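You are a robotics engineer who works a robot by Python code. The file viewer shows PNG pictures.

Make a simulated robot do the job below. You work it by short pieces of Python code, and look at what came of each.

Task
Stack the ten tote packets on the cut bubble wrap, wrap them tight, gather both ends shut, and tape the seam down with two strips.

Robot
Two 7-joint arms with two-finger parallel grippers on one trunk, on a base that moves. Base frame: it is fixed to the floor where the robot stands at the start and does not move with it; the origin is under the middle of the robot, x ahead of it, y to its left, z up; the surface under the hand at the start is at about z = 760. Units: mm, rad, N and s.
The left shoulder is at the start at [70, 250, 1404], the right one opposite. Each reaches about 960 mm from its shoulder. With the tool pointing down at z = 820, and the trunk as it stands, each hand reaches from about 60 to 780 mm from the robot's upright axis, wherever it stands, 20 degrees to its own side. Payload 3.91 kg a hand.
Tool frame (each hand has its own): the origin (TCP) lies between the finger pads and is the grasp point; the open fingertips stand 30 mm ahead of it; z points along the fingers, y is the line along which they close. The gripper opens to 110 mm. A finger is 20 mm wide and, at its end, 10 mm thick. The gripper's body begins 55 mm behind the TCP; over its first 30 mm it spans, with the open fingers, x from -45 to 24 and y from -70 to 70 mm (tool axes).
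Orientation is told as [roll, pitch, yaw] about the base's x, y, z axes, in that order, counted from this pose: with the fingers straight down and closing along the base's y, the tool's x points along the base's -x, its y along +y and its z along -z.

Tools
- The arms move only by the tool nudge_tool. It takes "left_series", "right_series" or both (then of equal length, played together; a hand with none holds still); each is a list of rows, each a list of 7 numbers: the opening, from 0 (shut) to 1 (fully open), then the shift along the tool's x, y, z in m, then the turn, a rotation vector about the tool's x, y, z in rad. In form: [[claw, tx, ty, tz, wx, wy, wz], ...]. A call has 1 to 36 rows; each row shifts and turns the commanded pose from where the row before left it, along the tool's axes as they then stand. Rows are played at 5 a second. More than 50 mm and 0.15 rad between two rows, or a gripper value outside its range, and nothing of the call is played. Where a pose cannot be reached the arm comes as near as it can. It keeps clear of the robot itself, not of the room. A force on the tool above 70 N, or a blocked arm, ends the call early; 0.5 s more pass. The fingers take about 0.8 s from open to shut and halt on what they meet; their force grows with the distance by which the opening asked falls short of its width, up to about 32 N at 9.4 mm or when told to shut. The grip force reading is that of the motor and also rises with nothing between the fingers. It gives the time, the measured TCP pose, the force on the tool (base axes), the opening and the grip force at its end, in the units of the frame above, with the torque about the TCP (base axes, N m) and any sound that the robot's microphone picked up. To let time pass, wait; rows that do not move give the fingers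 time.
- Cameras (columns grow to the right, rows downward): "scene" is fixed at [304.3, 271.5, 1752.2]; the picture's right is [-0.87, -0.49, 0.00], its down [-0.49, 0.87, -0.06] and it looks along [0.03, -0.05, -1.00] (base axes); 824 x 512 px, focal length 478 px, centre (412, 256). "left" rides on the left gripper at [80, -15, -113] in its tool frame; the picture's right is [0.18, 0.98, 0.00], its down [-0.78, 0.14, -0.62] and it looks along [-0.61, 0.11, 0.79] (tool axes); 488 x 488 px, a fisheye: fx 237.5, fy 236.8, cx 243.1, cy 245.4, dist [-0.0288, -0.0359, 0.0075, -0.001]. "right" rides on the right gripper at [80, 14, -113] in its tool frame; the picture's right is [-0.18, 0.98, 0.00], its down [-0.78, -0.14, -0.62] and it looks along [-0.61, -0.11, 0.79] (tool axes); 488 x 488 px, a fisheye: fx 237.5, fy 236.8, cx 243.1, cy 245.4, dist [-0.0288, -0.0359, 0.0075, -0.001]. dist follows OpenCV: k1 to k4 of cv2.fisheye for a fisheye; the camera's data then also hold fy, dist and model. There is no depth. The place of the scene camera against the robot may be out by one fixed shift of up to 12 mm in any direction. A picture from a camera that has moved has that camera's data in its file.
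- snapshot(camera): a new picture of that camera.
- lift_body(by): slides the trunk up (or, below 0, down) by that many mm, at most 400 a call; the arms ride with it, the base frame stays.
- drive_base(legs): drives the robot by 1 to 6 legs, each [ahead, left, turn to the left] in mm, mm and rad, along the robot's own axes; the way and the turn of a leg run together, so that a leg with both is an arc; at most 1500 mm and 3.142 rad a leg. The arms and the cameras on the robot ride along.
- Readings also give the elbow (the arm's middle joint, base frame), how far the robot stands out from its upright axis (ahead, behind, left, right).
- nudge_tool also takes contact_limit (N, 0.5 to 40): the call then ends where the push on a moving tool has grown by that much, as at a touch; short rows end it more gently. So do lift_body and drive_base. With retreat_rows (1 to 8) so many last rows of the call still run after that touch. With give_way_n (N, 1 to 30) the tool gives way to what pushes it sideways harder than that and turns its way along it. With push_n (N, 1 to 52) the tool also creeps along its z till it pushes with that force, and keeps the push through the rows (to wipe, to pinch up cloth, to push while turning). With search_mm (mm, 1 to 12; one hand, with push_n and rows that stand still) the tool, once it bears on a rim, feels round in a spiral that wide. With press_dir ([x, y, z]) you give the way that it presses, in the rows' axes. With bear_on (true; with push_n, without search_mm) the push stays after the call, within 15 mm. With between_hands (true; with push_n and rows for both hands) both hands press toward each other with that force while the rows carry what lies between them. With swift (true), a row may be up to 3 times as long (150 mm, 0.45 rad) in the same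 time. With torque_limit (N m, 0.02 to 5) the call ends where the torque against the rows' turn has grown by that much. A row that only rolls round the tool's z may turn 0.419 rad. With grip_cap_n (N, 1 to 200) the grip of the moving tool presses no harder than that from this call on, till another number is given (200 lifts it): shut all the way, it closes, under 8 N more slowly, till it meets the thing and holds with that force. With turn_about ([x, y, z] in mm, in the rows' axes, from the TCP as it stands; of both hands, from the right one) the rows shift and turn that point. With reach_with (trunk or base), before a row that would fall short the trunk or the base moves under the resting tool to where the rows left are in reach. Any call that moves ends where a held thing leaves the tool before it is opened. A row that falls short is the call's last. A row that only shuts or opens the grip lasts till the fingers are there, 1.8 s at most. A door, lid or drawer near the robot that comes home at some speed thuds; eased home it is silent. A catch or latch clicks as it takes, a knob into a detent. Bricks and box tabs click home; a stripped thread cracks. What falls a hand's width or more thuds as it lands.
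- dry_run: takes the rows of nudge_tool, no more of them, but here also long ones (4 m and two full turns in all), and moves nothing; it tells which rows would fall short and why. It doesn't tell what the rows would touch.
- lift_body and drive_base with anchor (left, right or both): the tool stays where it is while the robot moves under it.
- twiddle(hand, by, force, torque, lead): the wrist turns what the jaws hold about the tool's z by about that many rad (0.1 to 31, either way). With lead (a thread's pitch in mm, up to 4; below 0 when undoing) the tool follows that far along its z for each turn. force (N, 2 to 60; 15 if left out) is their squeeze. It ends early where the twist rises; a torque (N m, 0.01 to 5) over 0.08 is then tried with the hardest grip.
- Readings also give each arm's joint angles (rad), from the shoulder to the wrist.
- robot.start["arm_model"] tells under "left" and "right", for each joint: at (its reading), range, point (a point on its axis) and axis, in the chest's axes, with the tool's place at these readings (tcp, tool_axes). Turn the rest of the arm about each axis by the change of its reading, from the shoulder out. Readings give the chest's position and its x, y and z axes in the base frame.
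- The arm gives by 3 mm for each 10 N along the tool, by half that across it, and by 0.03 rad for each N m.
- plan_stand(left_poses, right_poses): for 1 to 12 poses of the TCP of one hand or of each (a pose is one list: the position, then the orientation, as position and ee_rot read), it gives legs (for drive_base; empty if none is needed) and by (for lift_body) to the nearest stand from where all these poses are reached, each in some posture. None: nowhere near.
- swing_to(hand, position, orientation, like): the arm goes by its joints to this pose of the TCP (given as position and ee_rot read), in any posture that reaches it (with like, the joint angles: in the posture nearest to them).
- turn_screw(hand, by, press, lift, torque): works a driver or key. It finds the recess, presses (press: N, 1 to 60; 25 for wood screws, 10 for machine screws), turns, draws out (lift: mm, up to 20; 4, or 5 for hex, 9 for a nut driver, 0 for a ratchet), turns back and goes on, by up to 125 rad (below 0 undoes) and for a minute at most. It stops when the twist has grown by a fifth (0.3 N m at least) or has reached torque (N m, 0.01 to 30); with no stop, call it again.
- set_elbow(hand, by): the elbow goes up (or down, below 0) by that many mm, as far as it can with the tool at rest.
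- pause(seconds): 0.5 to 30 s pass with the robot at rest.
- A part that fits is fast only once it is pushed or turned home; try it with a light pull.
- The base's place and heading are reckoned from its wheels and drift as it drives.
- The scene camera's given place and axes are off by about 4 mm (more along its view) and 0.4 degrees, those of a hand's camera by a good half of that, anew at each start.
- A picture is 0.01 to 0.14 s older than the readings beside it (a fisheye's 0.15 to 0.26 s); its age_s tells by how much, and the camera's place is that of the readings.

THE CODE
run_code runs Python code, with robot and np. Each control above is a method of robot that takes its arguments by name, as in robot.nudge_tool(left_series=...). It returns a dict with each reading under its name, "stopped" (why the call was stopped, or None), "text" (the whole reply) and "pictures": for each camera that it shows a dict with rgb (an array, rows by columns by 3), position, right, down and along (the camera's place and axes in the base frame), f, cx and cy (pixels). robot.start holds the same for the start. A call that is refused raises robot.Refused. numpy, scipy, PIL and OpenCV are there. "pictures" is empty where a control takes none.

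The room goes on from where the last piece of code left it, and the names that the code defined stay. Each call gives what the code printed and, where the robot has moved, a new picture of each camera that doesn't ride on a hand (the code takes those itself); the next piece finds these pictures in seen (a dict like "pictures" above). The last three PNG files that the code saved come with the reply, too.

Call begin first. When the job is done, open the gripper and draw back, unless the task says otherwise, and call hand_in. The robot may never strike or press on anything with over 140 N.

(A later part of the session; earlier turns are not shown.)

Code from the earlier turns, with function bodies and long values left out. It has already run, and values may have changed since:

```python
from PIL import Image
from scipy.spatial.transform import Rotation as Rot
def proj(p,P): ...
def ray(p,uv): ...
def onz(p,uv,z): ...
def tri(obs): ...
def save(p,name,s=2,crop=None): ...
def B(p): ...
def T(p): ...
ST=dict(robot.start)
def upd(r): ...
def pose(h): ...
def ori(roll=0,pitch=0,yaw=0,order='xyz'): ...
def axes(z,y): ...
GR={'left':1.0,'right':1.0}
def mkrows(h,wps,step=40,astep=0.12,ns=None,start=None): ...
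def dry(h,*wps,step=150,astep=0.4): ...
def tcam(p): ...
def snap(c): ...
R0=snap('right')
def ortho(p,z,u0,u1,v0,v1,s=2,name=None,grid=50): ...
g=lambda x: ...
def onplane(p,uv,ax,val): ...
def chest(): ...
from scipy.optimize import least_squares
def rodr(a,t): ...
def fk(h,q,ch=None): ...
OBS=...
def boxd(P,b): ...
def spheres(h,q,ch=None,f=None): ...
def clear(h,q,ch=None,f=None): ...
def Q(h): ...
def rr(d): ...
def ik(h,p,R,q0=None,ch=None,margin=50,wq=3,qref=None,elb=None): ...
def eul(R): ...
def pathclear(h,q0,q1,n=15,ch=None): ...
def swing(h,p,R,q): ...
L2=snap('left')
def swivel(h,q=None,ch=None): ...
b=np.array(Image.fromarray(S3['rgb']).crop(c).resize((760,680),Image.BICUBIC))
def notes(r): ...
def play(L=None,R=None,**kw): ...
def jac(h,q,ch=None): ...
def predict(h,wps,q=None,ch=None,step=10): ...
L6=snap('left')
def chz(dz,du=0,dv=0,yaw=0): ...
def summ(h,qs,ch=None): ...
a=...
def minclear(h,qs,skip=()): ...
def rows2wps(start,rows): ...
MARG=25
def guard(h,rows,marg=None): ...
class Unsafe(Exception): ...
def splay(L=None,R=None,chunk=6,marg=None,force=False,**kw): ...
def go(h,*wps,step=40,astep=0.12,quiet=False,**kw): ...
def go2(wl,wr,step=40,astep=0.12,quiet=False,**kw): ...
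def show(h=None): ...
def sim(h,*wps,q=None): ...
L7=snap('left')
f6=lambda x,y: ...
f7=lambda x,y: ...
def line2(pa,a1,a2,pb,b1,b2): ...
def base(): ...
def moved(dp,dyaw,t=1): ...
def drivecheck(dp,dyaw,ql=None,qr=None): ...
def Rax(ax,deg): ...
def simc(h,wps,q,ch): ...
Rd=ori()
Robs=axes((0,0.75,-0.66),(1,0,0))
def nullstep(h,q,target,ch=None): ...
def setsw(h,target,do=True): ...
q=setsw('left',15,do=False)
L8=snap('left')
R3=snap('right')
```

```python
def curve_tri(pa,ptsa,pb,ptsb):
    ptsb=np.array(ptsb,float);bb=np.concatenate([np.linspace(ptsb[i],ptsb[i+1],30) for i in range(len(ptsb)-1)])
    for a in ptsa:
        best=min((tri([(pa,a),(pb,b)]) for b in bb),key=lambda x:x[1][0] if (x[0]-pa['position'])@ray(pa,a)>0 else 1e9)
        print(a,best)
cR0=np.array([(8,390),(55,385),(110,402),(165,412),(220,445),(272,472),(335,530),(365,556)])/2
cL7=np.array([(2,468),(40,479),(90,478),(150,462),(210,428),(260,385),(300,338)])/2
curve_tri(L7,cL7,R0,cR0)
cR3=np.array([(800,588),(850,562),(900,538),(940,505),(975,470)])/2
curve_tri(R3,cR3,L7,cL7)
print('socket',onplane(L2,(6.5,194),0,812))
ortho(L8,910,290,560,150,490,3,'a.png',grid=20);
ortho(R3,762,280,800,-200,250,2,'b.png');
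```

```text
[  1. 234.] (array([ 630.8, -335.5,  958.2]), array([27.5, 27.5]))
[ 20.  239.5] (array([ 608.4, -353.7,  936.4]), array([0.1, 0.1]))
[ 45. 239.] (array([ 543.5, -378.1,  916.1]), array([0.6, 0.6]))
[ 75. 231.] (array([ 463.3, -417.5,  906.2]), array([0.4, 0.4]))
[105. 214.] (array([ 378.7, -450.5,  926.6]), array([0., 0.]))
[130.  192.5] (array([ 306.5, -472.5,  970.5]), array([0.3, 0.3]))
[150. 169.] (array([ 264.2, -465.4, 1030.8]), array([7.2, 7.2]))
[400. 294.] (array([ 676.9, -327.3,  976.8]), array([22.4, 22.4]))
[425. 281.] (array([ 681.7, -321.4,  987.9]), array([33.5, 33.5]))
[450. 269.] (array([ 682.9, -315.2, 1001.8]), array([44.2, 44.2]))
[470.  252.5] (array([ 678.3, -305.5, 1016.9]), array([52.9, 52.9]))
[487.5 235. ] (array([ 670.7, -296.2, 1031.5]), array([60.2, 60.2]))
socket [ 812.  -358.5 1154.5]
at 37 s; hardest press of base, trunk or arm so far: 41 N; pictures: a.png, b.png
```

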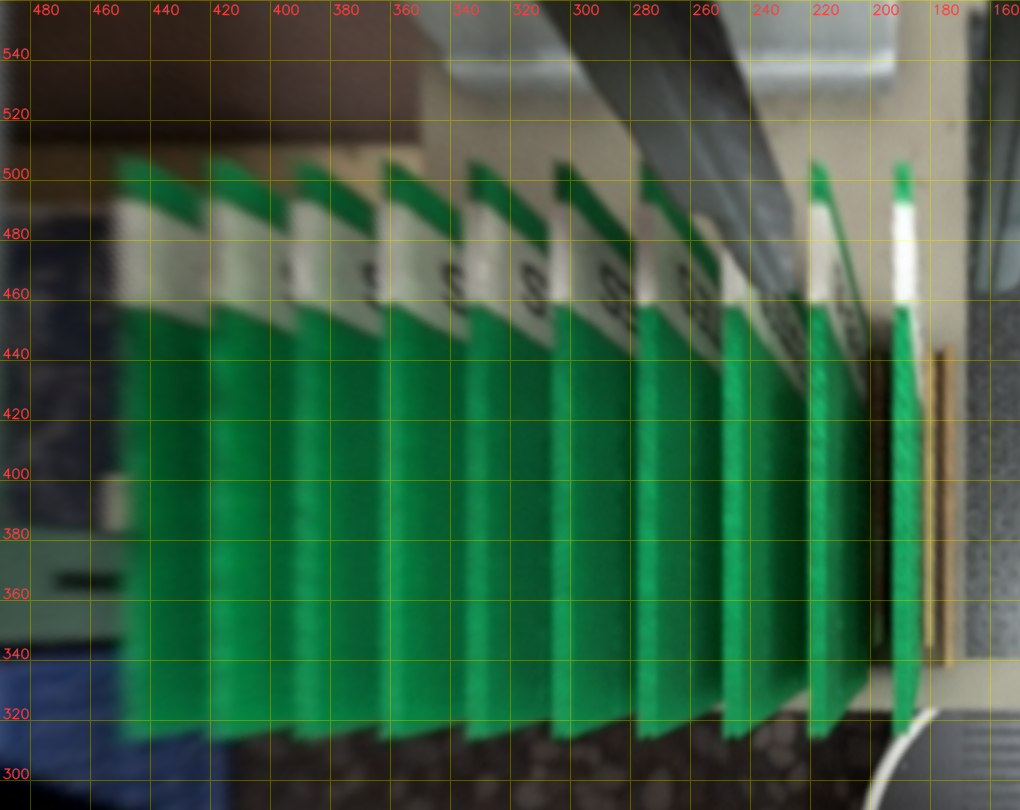

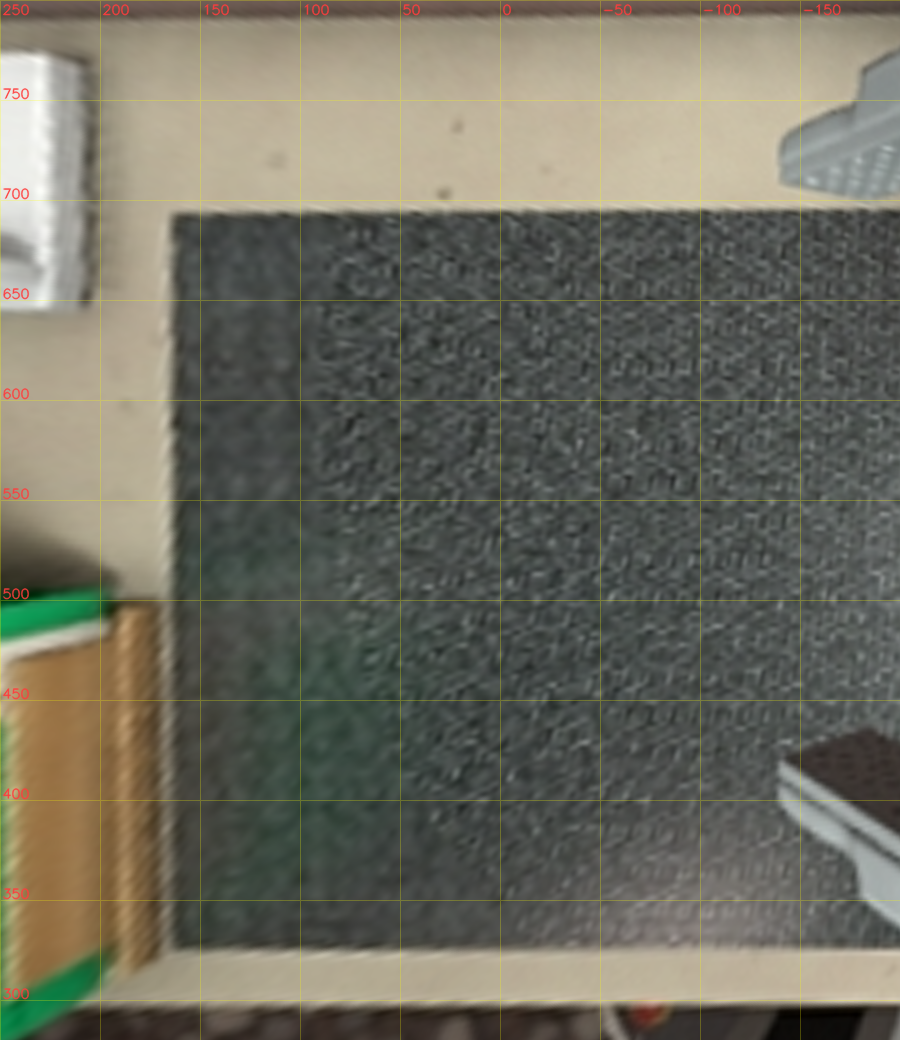

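```python
cL2=np.array([(12,420),(30,455),(60,490),(100,518),(140,533),(168,537),(290,503),(330,478),(360,452)])/2
cL6=np.array([f6(93,575),f6(115,540),f6(150,495),f6(190,470),f6(225,465)])
cL7b=np.array([f7(135,420),f7(175,390),f7(215,382)])
views=[(R0,cR0),(L7,cL7),(R3,cR3),(L2,cL2),(L6,cL6[:3]),(L7,cL7b[:1])]
def cable(x,t):
    u=20+(812-20)*t; v=x[0]+(x[1]-x[0])*t; z=x[2]+(x[3]-x[2])*t-4*x[4]*t*(1-t)
    return np.stack([u,v,z],-1)
def resc(x):
    C=cable(x,np.linspace(0,1,800));out=[]
    for p,pts in views:
        for a in pts:
            d=ray(p,a);w=C-p['position'];w=w/np.linalg.norm(w,axis=1)[:,None]
            out.append(np.linalg.norm(w-d,axis=1).min()*237)
    return np.array(out)
s=least_squares(resc,[-730,-400,1150,1150,280],diff_step=1e-2,loss='soft_l1');print(s.x,s.fun)
print(cable(s.x,np.linspace(0,1,11)))
```

```text
[-726.1 -268.4 1190.1 1091.8  272.9] [ 2.9  5.6  2.3  6.   3.2  5.7  2.6  3.1  4.3  3.9  5.2  6.2  6.7  6.8  7.9  9.5  5.4  1.2  2.6  3.5 25.5 16.9  9.   2.9  0.5  1.4  0.4  0.1  0.2  2.4  3.1
  2.7  8. ]
[[  20.  -726.1 1190.1]
 [  99.2 -680.3 1082. ]
 [ 178.4 -634.5  995.8]
 [ 257.6 -588.8  931.4]
 [ 336.8 -543.   888.8]
 [ 416.  -497.2  868. ]
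 [ 495.2 -451.5  869.1]
 [ 574.4 -405.7  892.1]
 [ 653.6 -359.9  936.8]
 [ 732.8 -314.2 1003.4]
 [ 812.  -268.4 1091.8]]
at 37 s; hardest press of base, trunk or arm so far: 41 N; pictures: none, as the robot has not moved
```

```python
PV=189+28.85*np.arange(10)
def F(h): return T(ST[h+'_force'])
def weigh(h,t=1.5):
    notes(upd(robot.pause(seconds=t)));return F(h),T(np.array(ST[h+'_moment'])*1000)
setsw('left',30)
go('left',((430,PV[0],965),Rd,24),quiet=True)
print('tare',weigh('left'))
go('left',((430,PV[0],925),Rd,24),step=20,contact_limit=6)
La=snap('left');Ra=snap('right')
go('left',(None,None,0),(None,None,0),(None,None,0))
go('left',((430,PV[0],990),Rd,0),step=20)
print('load',weigh('left'))
Lb=snap('left');Rb=snap('right');save(La,'a.png');save(Rb,'b.png',5,(90,0,260,130))
```

```text
left swivel 29.4 dz -47.7
tare (array([-0.6, -0.1, -0.1]), array([-22.1,  -3.1,  40. ]))
left p [428.1 191.8 927.4] z [0.0, 0.0, -1.0] y [-0.0, 1.0, 0.0] F [-0.5 -1.3 -0.3] w 23.8 gf 0.1 elb [ 111.5  386.8 1113.8] sw 29.8 q [0.06, 0.38, -0.54, 1.78, 0.35, -1.63, 0.58] {}
left p [428.1 191.3 927.7] z [0.0, 0.0, -1.0] y [-0.0, 1.0, 0.0] F [-0.1  0.7  0.1] w 5.8 gf 32.0 elb [ 111.5  386.8 1113.8] sw 29.8 q [0.06, 0.37, -0.54, 1.78, 0.35, -1.63, 0.58] {}
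left p [430.2 189.7 988.5] z [0.0, 0.0, -1.0] y [-0.0, 1.0, 0.0] F [ 0.5 -0.4 -0.3] w 5.8 gf 32.7 elb [ 121.7  392.2 1113.3] sw 29.3 q [0.09, 0.38, -0.51, 1.92, 0.39, -1.79, 0.61] {}
load (array([ 0.2, -0.2, -0.6]), array([ 41. , -34.9,  10. ]))
at 46 s; hardest press of base, trunk or arm so far: 41 N; pictures: scene, a.png, b.png
```

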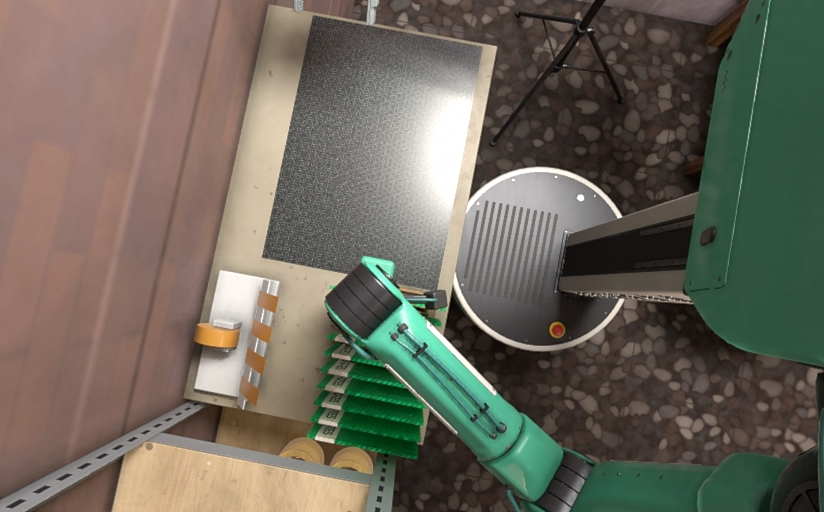

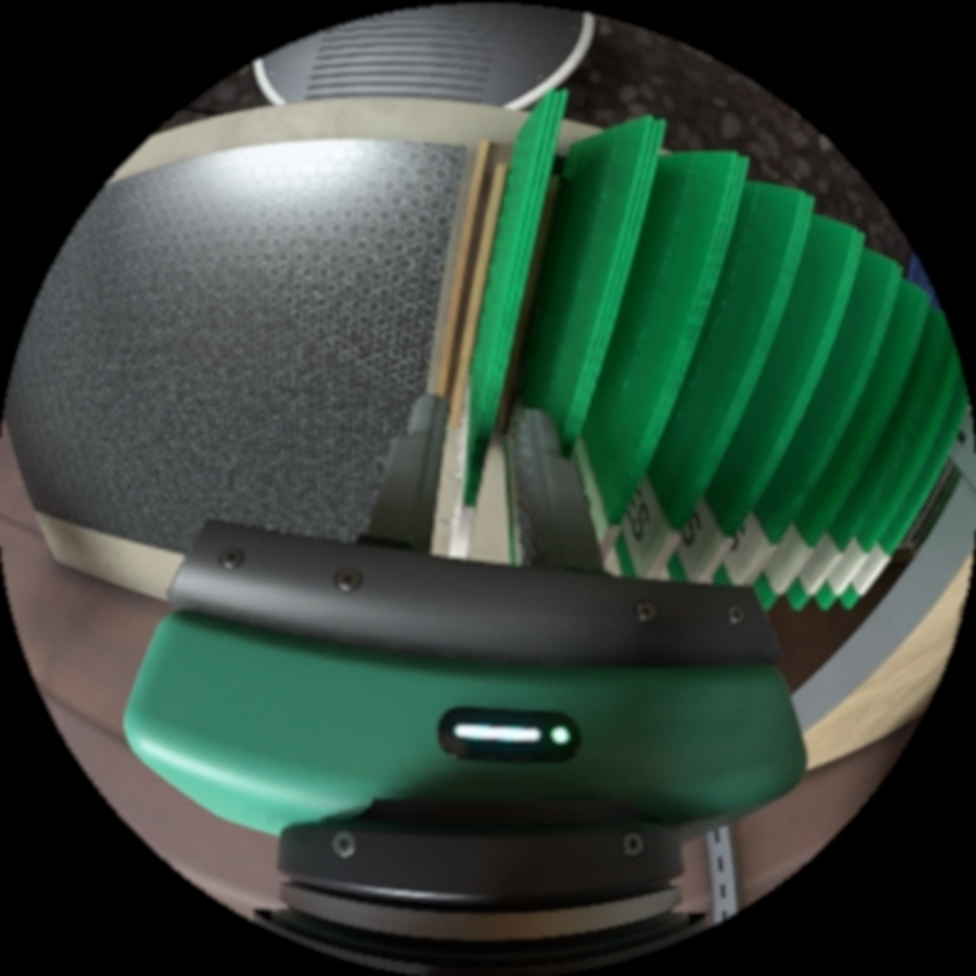

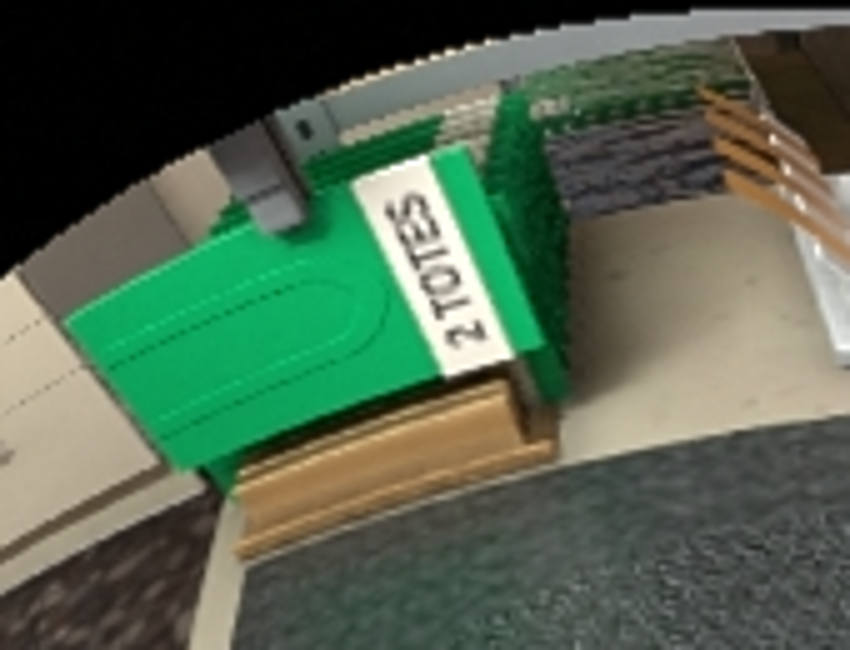

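```python
fb=lambda x,y:(90+x/5-0.4,y/5-0.4)
for uv in [(66,320),(467,146),(542,348),(178,472),(268,235),(303,227),(243,470),(505,382),(238,545),(556,443)]:
    print(uv,onplane(Rb,fb(*uv),1,186.7 if uv[1]<380 or uv[0]<200 else 176))
print(pose('left')[0])
go('left',((470,100,1000),Rd,0),((527,20,985),Rax('x',-15)@Rd,0))
Rc=snap('right');Lc=snap('left');save(Rc,'a.png',2);save(Lc,'b.png',2)
```

```text
(66, 320) [317.7 186.7 965.3]
(467, 146) [512.8 186.7 964.7]
(542, 348) [509.5 186.7 828.9]
(178, 472) [315.  186.7 832.7]
(268, 235) [420.4 186.7 954.7]
(303, 227) [435.6 186.7 950.8]
(243, 470) [351.3 176.  821.9]
(505, 382) [489.4 176.  820.4]
(238, 545) [322.8 176.  771.3]
(556, 443) [500.6 176.  770.4]
[430.1 189.5 988.1]
left p [528.6  21.4 984.2] z [0.0, -0.26, -0.97] y [-0.0, 0.97, -0.26] F [-0.3 -0.1 -0.6] w 5.8 gf 32.0 elb [ 207.1  260.5 1112.3] sw 14.4 q [0.32, 0.05, -0.55, 1.53, 0.43, -1.63, 0.59] {}
at 49 s; hardest press of base, trunk or arm so far: 41 N; pictures: scene, a.png, b.png
```

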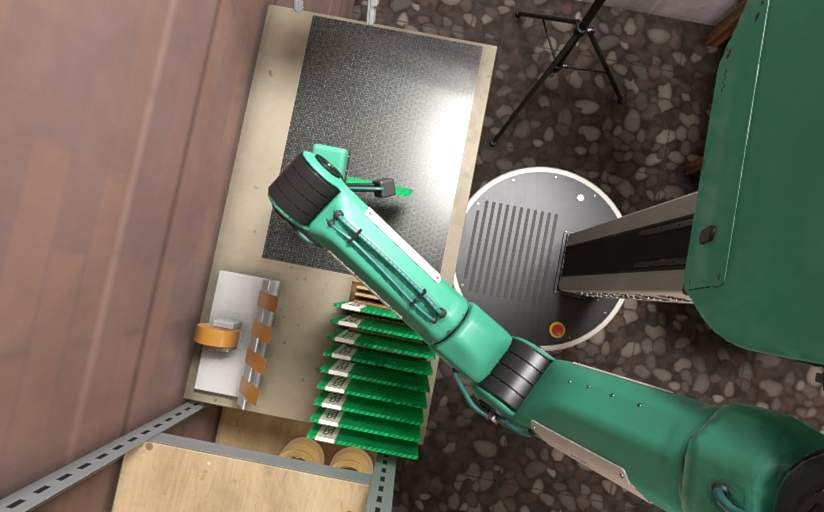

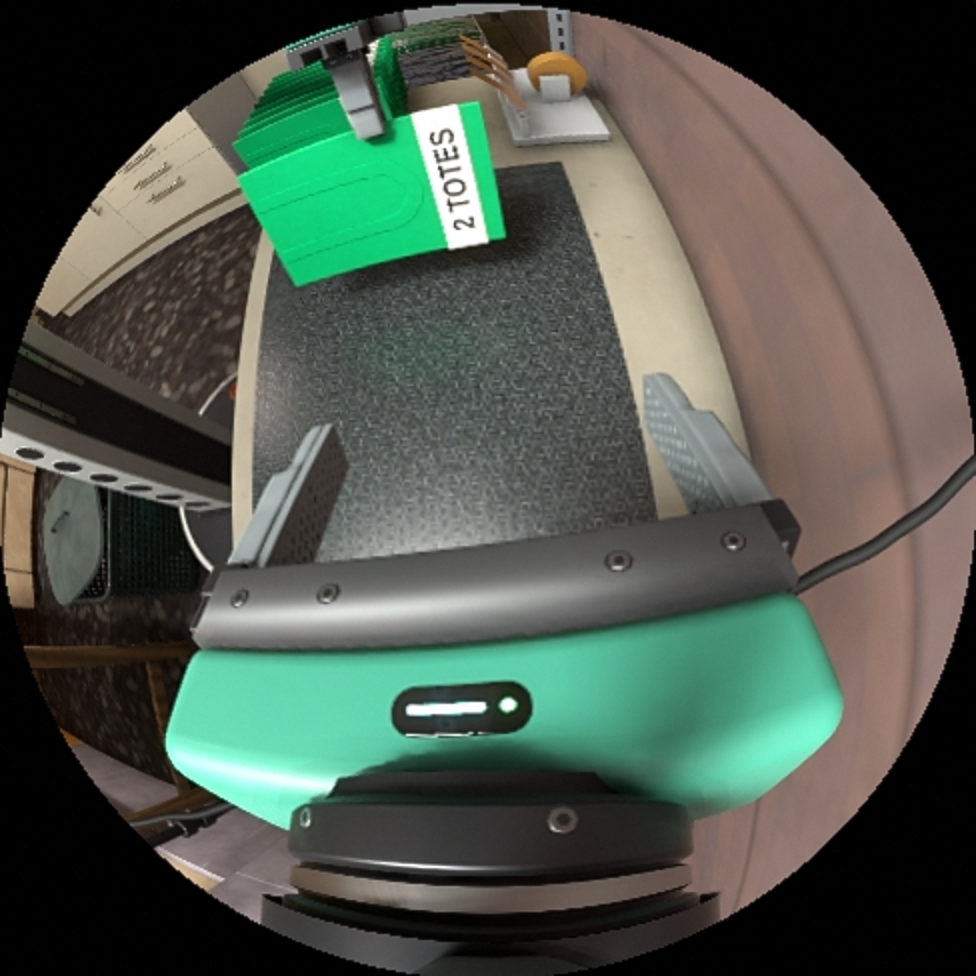

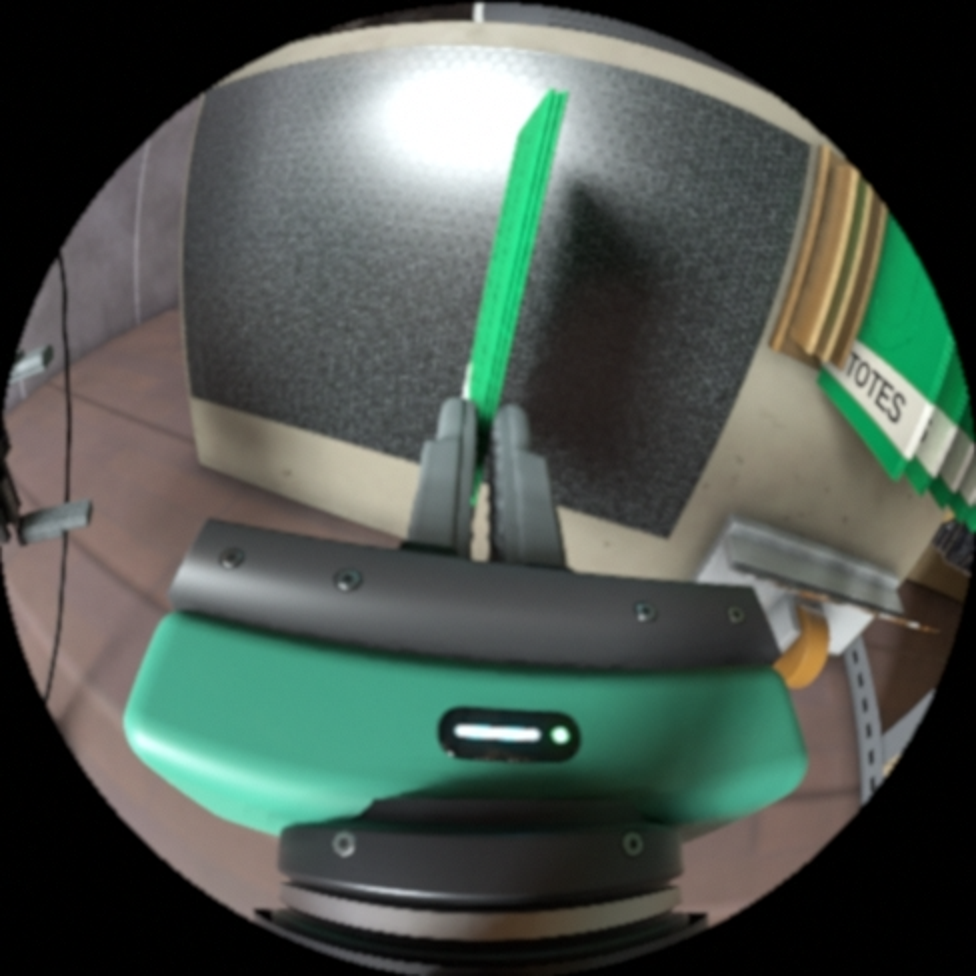

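```python
def intool(h,p,uv,y=0):
    t,R=pose(h);d=ray(p,uv);n=R[:,1];s=((t+n*y-p['position'])@n)/(d@n);return R.T@(p['position']+s*d-t)
for uv in [(238,177),(479,102),(506,237),(296,286),(360,139),(384,136)]:
    print(uv,intool('left',Rc,np.array(uv)/2-0.25,-2.9 if uv[0] not in(360,384) else -12))
for uv in [(555,90),(519,137)]: print(uv,intool('left',Lc,np.array(uv)/2-0.25,-2.9))
for uv in [(204,97),(193,397),(668,538),(810,146),(199,463)]: print(uv,onz(Lc,np.array(uv)/2-0.25,761))
cLc=np.array([(60,255),(66,320),(68,400),(68,480),(63,560),(57,630),(47,700)])/2
views=[(R0,cR0),(L7,cL7),(R3,cR3),(L2,cL2),(Lc,cLc)]
def cable(x,t):
    u=20+(812-20)*t; v=x[0]+(x[1]-x[0])*t; z=x[2]+(x[3]-x[2])*t-4*x[4]*t*(1-t)-x[5]*16*(t*(1-t))**2
    return np.stack([u,v,z],-1)
s=least_squares(resc,[-730,-400,1150,1150,280,10],diff_step=1e-2,loss='soft_l1');print(s.x,s.fun)
print(cable(s.x,np.linspace(0,1,11)))
```

```text
(238, 177) [112.5  -2.9  23.7]
(479, 102) [-81.   -2.9  24.6]
(506, 237) [-80.7  -2.9 159.8]
(296, 286) [115.4  -2.9 158. ]
(360, 139) [  7.  -12.   30.7]
(384, 136) [-10.2 -12.   34.2]
(555, 90) [116.9  -2.9  27.5]
(519, 137) [116.8  -2.9 186.2]
(204, 97) [ 338.  -371.5  761. ]
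(193, 397) [ 701.9 -367.2  761. ]
(668, 538) [696.1 163.3 761. ]
(810, 146) [328.  161.5 761. ]
(199, 463) [ 800.9 -377.9  761. ]
[-720.4 -261.4 1169.3 1119.9  275.3   -2.8] [ 0.3  3.1  0.7  5.3  3.7  7.2  5.3  6.2  0.7  0.5  2.   4.8  7.2  8.6 10.4  9.8  5.8  0.8  2.2  2.8 20.2 11.9  4.4  1.2  3.8  4.3  0.4  0.9  1.7  6.1  2.7
  0.4  0.7  3.1  9.4 21.1]
[[  20.  -720.4 1169.3]
 [  99.2 -674.5 1065.7]
 [ 178.4 -628.6  984.4]
 [ 257.6 -582.7  925.3]
 [ 336.8 -536.8  887.9]
 [ 416.  -490.9  872.2]
 [ 495.2 -445.   878. ]
 [ 574.4 -399.1  905.5]
 [ 653.6 -353.2  954.8]
 [ 732.8 -307.3 1026.2]
 [ 812.  -261.4 1119.9]]
at 49 s; hardest press of base, trunk or arm so far: 41 N; pictures: none, as the robot has not moved
```

```python
PV=189+29.05*np.arange(10)
def setrack(i): OBS['rack']=([311,PV[i]-4 if i<10 else 170,700],[507,470,906 if i<10 else 822])
OBS['divid']=([315,170,700],[500,470,822])
def minclear(h,qs,skip=()):
    ch=chest();out={}
    for q in qs[::2].tolist()+[qs[-1]]:
        S,r=spheres(h,np.array(q),ch)
        for k,b in OBS.items():
            if k in skip: continue
            d=boxd(S,b)-r
            if k in('table','rack','divid'): d=d[:17]
            out[k]=min(out.get(k,1e9),d.min())
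    return out
setrack(1)
TH=24;Rpl=Rax('x',-(90-TH))@Rd
def placepose(zf,vf=-204,uc=510,xo=16.5,zo=159):
    return np.array([uc,vf,zf])-Rpl@np.array([xo,2.9,zo])
def fine(h,p,R,tol=0.8,n=2,**kw):
    for i in range(n):
        p0,R0_=pose(h)
        if np.linalg.norm(p0-p)<tol and np.linalg.norm(Rot.from_matrix(R0_.T@R).as_rotvec())<0.006: break
        go(h,(p,R),quiet=True,**kw)
pp=placepose(763);print(pp)
sim('left',(pp+[0,0,50],Rpl),(pp,Rpl))
go('left',(pp+[0,0,50],Rpl,0),(pp+[0,0,8],Rpl,0),step=30);fine('left',pp+[0,0,8],Rpl);show('left')
Rc=snap('right');Lc=snap('left');save(Rc,'a.png',2);save(Lc,'b.png',2)
```

```text
[526.5 -59.9 830.3]
left {'table': 77, 'rack': 42, 'divid': 52} lim [1.39, 0.27, 2.02, 0.53, 1.58, 0.38, 2.42] q [0.4, -0.14, -0.18, 0.56, 1.28, -1.14, -0.49] elb [ 240.8  189.7 1131.1] -4.5
left p [527.2 -62.3 839.1] z [-0.01, -0.91, -0.41] y [-0.01, 0.41, -0.91] F [ 0.7 -0.  -0.3] w 5.8 gf 32.0 elb [ 229.7  191.5 1123.6] sw -4.2 q [0.36, -0.13, -0.2, 0.65, 1.25, -1.15, -0.42] {'rack': 47, 'divid': 63}
left p [527.1 -59.6 838. ] z [-0.0, -0.91, -0.41] y [0.0, 0.41, -0.91] F [-0.3 -1.3 -0.7] w 5.8 gf 31.9 elb [ 225.2  190.6 1123. ] sw -4.2 q [0.36, -0.13, -0.2, 0.65, 1.26, -1.15, -0.44] {'rack': 45, 'divid': 61}
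at 53 s; hardest press of base, trunk or arm so far: 41 N; pictures: scene, a.png, b.png
```

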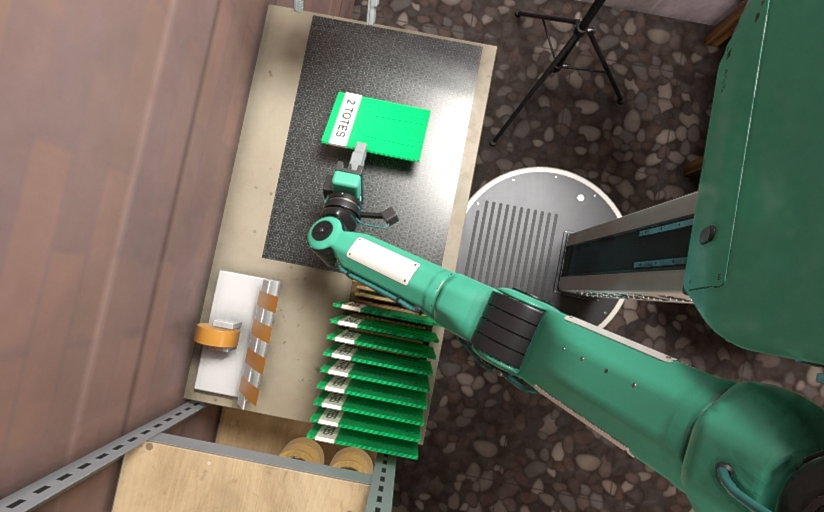

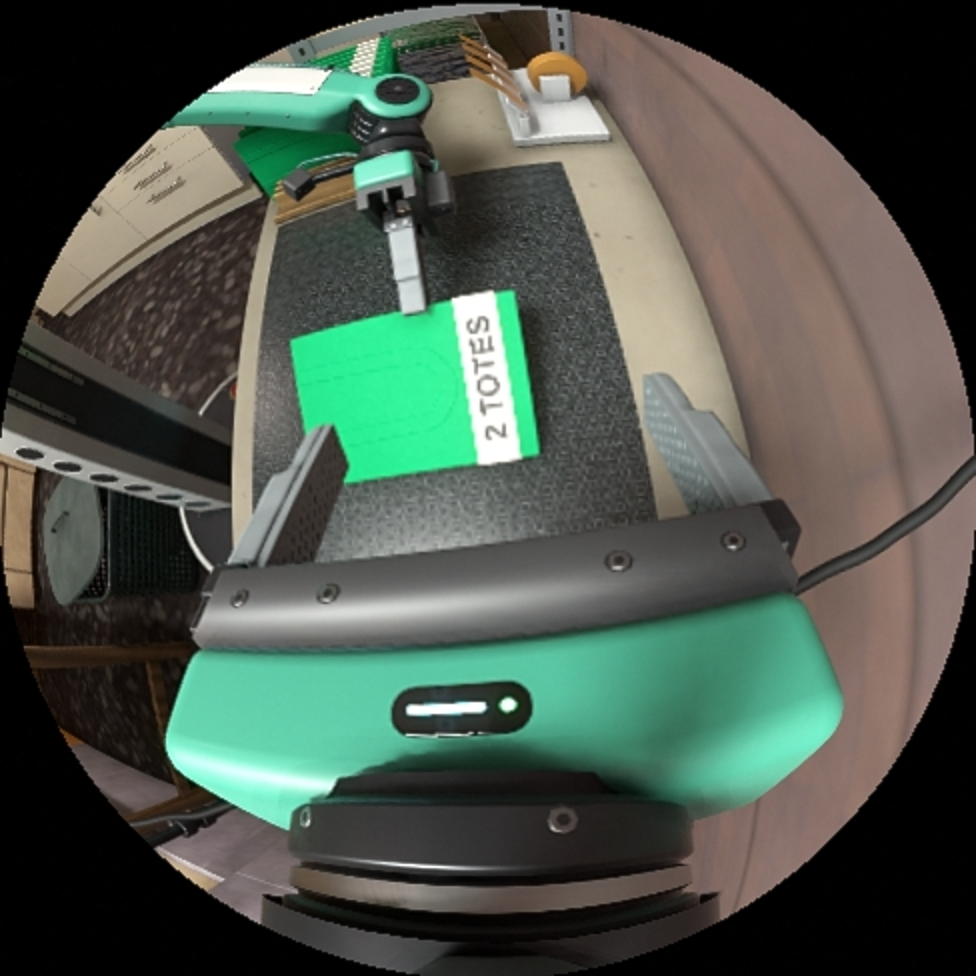

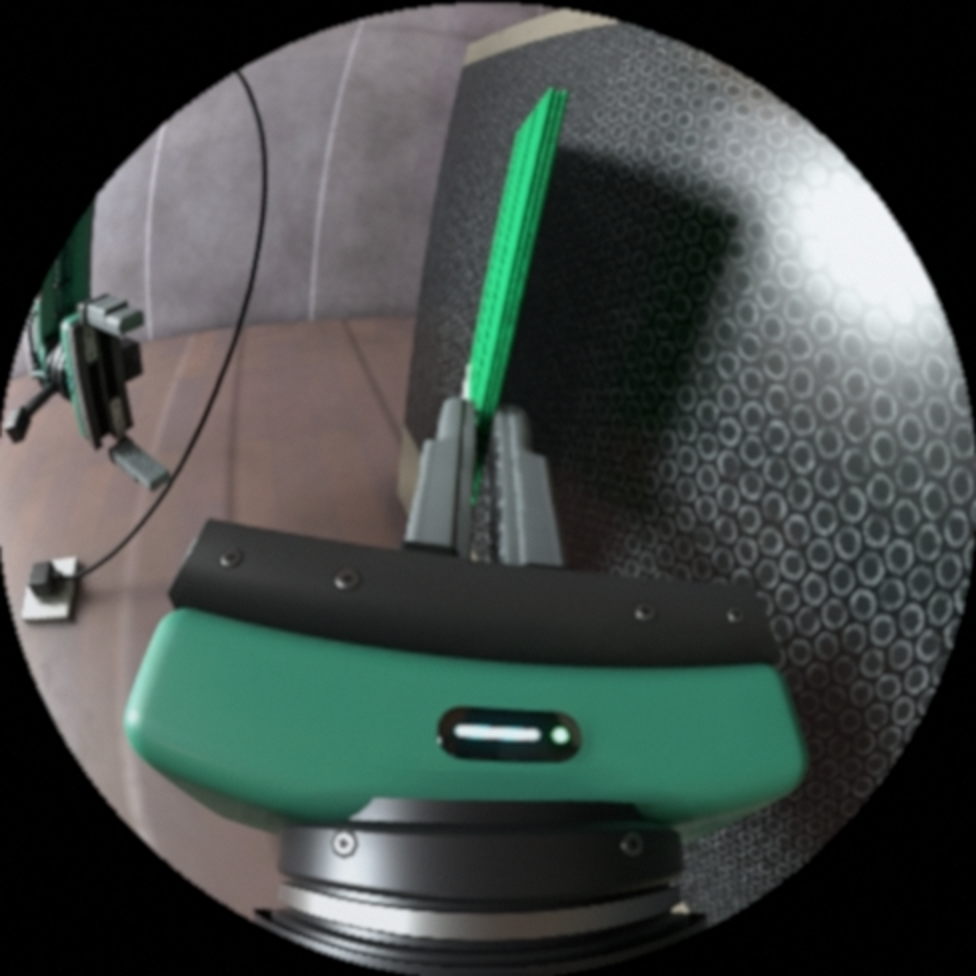

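```python
def M(h): return T(np.array(ST[h+'_moment'])*1000)
def rel(h,d,g=None,n=1,still=0,**kw):
    p,R=pose(h);gg=GR[h] if g is None else g/110.
    rows=[[gg]+[float(x) for x in R.T@np.array(d,float)/1000/n]+[0,0,0]]*n+[[gg,0,0,0,0,0,0]]*still
    return splay(L=rows,chunk=36,**kw) if h=='left' else splay(R=rows,chunk=36,**kw)
f0,m0=weigh('left',1);print(f0,m0)
for i in range(7):
    rel('left',(0,0,-2),still=3);p=pose('left')[0];print(p,p[2]-pp[2]+763,F('left'),M('left'),ST['left_width'])
    if abs(M('left')[0]-m0[0])>90: break
```

```text
[ 0.4  0.3 -0.8] [53.8  3.  10. ]
[526.  -58.5 837. ] 769.6795919237841 [ 0.1 -1.  -0.1] [ 37.9 -12.8  20. ] 5.8
[526.1 -58.3 834.2] 766.8795919237841 [ 0.5  0.  -1.4] [ 34.7 -22.2 -40. ] 5.8
[525.3 -58.2 833. ] 765.6795919237841 [-0.2  0.6  0.3] [ 75.8 -25.5  10. ] 5.8
[524.2 -59.1 830.6] 763.2795919237841 [0.4 0.2 0.1] [31.6 -0.1 10. ] 5.8
[525.4 -60.3 828.6] 761.2795919237841 [-0.4  0.4  0. ] [-31.7 -31.5 -10. ] 5.8
[525.4 -57.6 828.1] 760.7795919237841 [-0.7  0.1 -0.1] [-75.9  -6.1  30. ] 5.8
at 60 s; hardest press of base, trunk or arm so far: 41 N; pictures: scene
```

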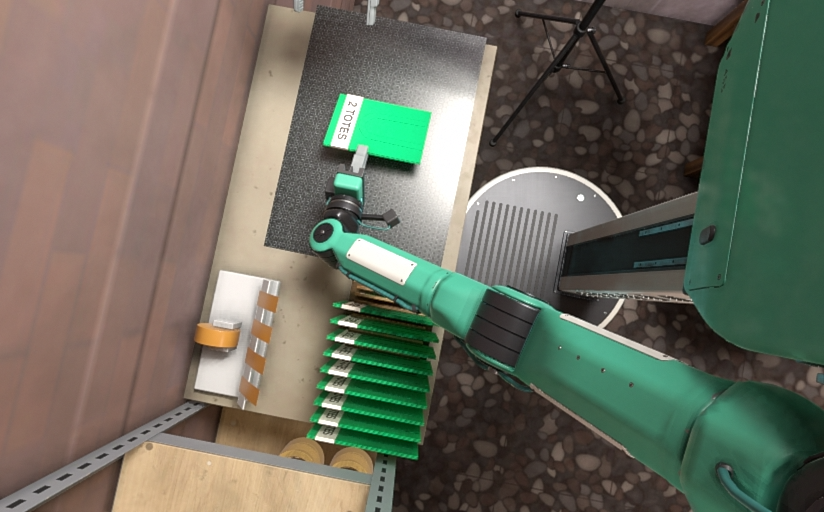

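```python
S=snap('scene');ortho(S,762,280,800,-430,230,1.6,'a.png')
Lc=snap('left');save(Lc,'b.png',2)
rel('left',(0,0,3),still=3);print(pose('left')[0],M('left'))
S=snap('scene');ortho(S,762,280,800,-430,230,1.6,'c.png');
```

```text
[524.5 -59.4 830.6] [ 66.3 -22.3 -20. ]
at 61 s; hardest press of base, trunk or arm so far: 41 N; pictures: scene, a.png, b.png, c.png
```

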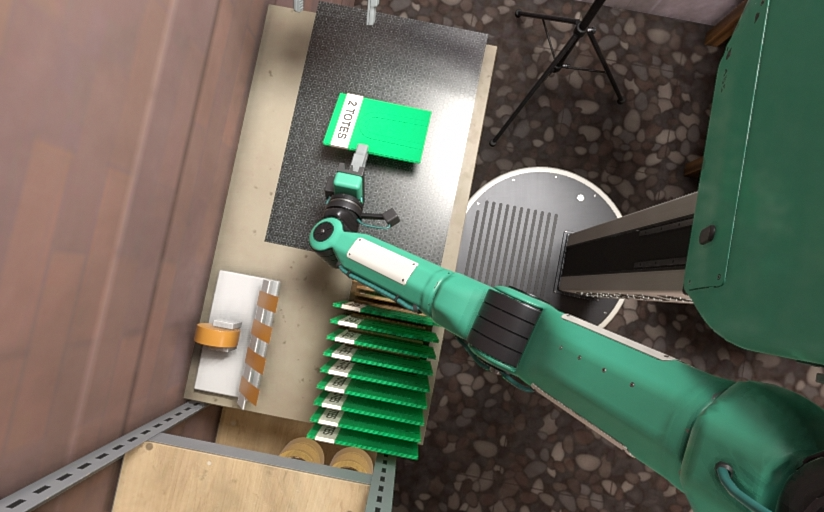

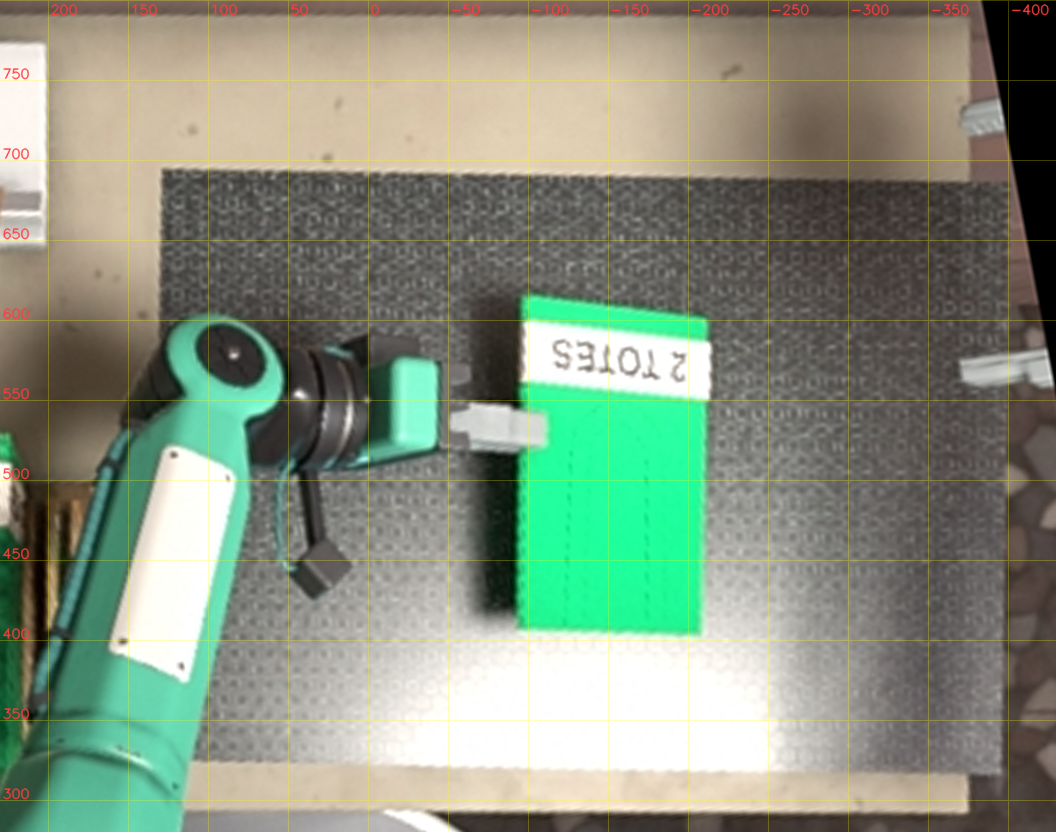

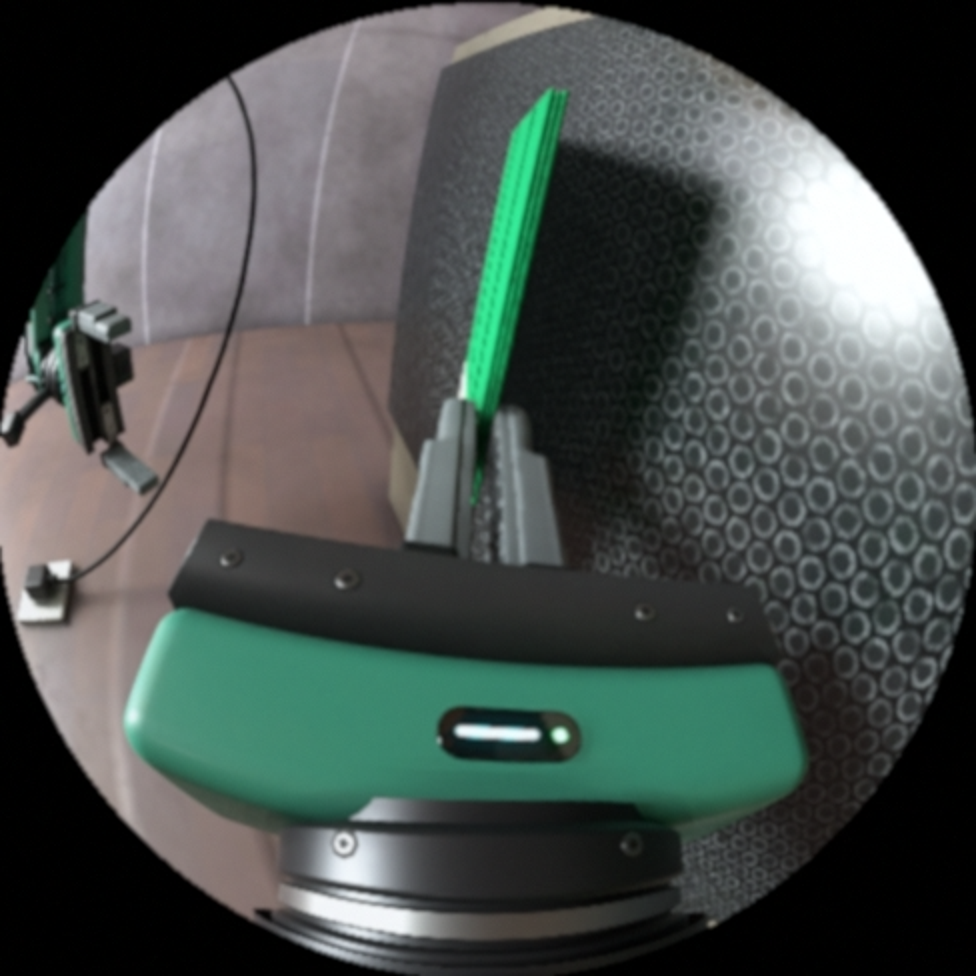

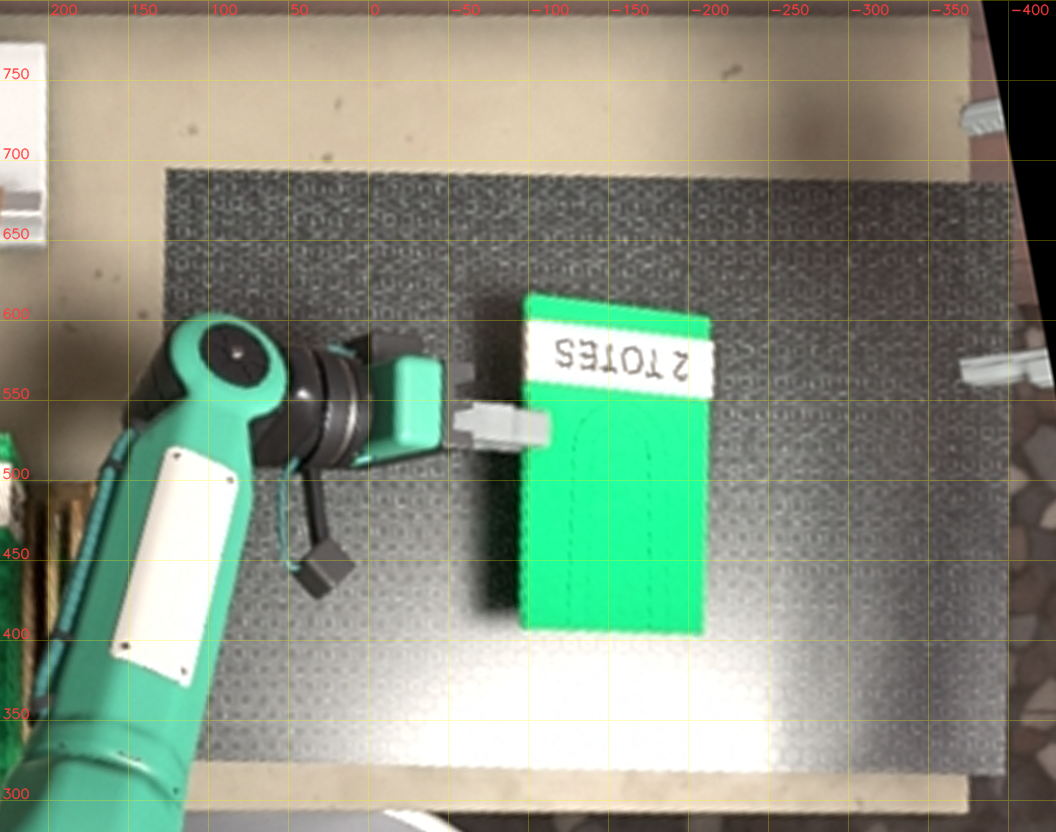

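```python
Rw=Rax('z',-0.9)
Rpl=Rw@Rax('x',-(90-TH))@Rd
pp=placepose(764.5,vf=-172,uc=505)
go('left',(pose('left')[0]+[0,0,8],None,0),(pp+[0,0,8],Rpl,0),step=20,quiet=True);fine('left',pp+[0,0,6],Rpl)
S=snap('scene');a=ortho(S,762,280,800,-430,230,1.2)
go('left',(pp,Rpl,0),quiet=True);show('left');print(pp)
def gripseq(h,ws):
    rows=[[w/110.,0,0,0,0,0,0] for w in ws]
    return play(L=rows) if h=='left' else play(R=rows)
gripseq('left',[14,24,36,48,60,72,84,90,90]);show('left')
Lc=snap('left');save(Lc,'b.png',2)
S=snap('scene');b=ortho(S,762,280,800,-430,230,1.2);Image.fromarray(np.hstack([a,b])).save('a.png')
```

```text
Traceback (most recent call last):
  File "code36", line 5, in <module>
    go('left',(pose('left')[0]+[0,0,8],None,0),(pp+[0,0,8],Rpl,0),step=20,quiet=True);fine('left',pp+[0,0,6],Rpl)
    ~~^^^^^^^^^^^^^^^^^^^^^^^^^^^^^^^^^^^^^^^^^^^^^^^^^^^^^^^^^^^^^^^^^^^^^^^^^^^^^^^
  File "code17", line 39, in go
    r=splay(L=rows,**kw) if h=='left' else splay(R=rows,**kw)
      ~~~~~^^^^^^^^^^^^^
  File "code17", line 32, in splay
    if bad: raise Unsafe(f'{h} at row {i}/{n}: {bad}')
            ^^^^^^^^^^^^^^^^^^^^^^^^^^^^^^^^^^^^^^^^^^
Unsafe: left at row 0/3: {'rack': 16}
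at 61 s; hardest press of base, trunk or arm so far: 41 N; pictures: none, as the robot has not moved
```

```python
OBS['rack']=([311,PV[1]+8,700],[507,470,906])
go('left',(pose('left')[0]+[0,0,8],None,0),(pp+[0,0,8],Rpl,0),step=20,quiet=True);fine('left',pp+[0,0,6],Rpl)
S=snap('scene');a=ortho(S,762,280,800,-430,230,1.2)
go('left',(pp,Rpl,0),quiet=True);show('left');print(pp)
def gripseq(h,ws):
    rows=[[w/110.,0,0,0,0,0,0] for w in ws]
    return play(L=rows) if h=='left' else play(R=rows)
gripseq('left',[14,24,36,48,60,72,84,90,90]);show('left')
Lc=snap('left');save(Lc,'b.png',2)
S=snap('scene');b=ortho(S,762,280,800,-430,230,1.2);Image.fromarray(np.hstack([a,b])).save('a.png')
```

```text
Traceback (most recent call last):
  File "code37", line 5, in <module>
    go('left',(pp,Rpl,0),quiet=True);show('left');print(pp)
    ~~^^^^^^^^^^^^^^^^^^^^^^^^^^^^^^
  File "code17", line 39, in go
    r=splay(L=rows,**kw) if h=='left' else splay(R=rows,**kw)
      ~~~~~^^^^^^^^^^^^^
  File "code17", line 32, in splay
    if bad: raise Unsafe(f'{h} at row {i}/{n}: {bad}')
            ^^^^^^^^^^^^^^^^^^^^^^^^^^^^^^^^^^^^^^^^^^
Unsafe: left at row 0/1: {'rack': 25}
at 63 s; hardest press of base, trunk or arm so far: 41 N; pictures: scene
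```

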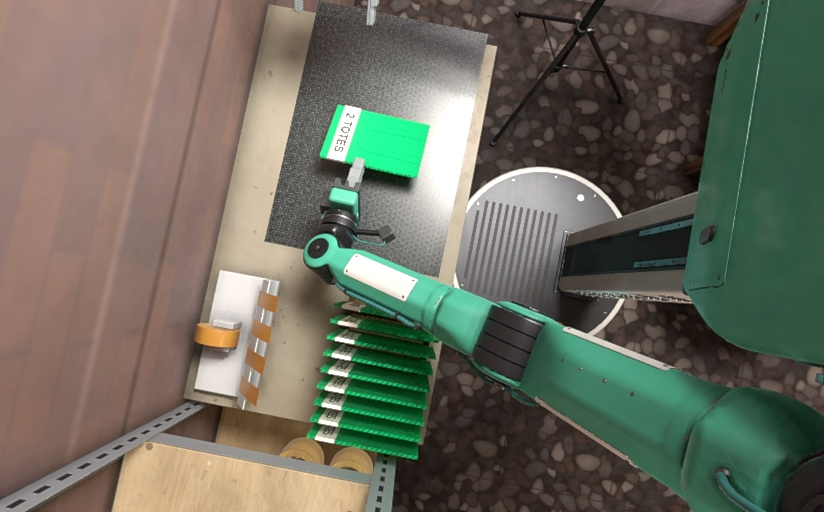

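```python
go('left',(pp,Rpl,0),quiet=True,marg=15);show('left');print(pp)
def gripseq(h,ws):
    rows=[[w/110.,0,0,0,0,0,0] for w in ws]
    return play(L=rows) if h=='left' else play(R=rows)
gripseq('left',[14,24,36,48,60,72,84,90,90]);show('left')
Lc=snap('left');save(Lc,'b.png',2)
S=snap('scene');b=ortho(S,762,280,800,-430,230,1.2);Image.fromarray(np.hstack([a,b])).save('a.png')
```

```text
left p [523.2 -29.3 831. ] z [-0.01, -0.91, -0.41] y [0.01, 0.41, -0.91] F [ 0.8  0.4 -0.3] w 5.8 gf 32.5 elb [ 222.8  211.7 1121.9] sw -1.9 q [0.35, -0.09, -0.18, 0.66, 1.27, -1.19, -0.46] {'rack': 27, 'divid': 41}
[523.8 -28.2 831.8]
left p [523.5 -29.9 831.3] z [-0.01, -0.91, -0.41] y [0.0, 0.41, -0.91] F [-0.6  0.8  0.5] w 89.9 gf 0.0 elb [ 222.   210.7 1123.2] sw -1.9 q [0.35, -0.09, -0.18, 0.67, 1.27, -1.19, -0.45] {'rack': 28, 'divid': 43}
at 66 s; hardest press of base, trunk or arm so far: 41 N; pictures: scene, b.png, a.png
```

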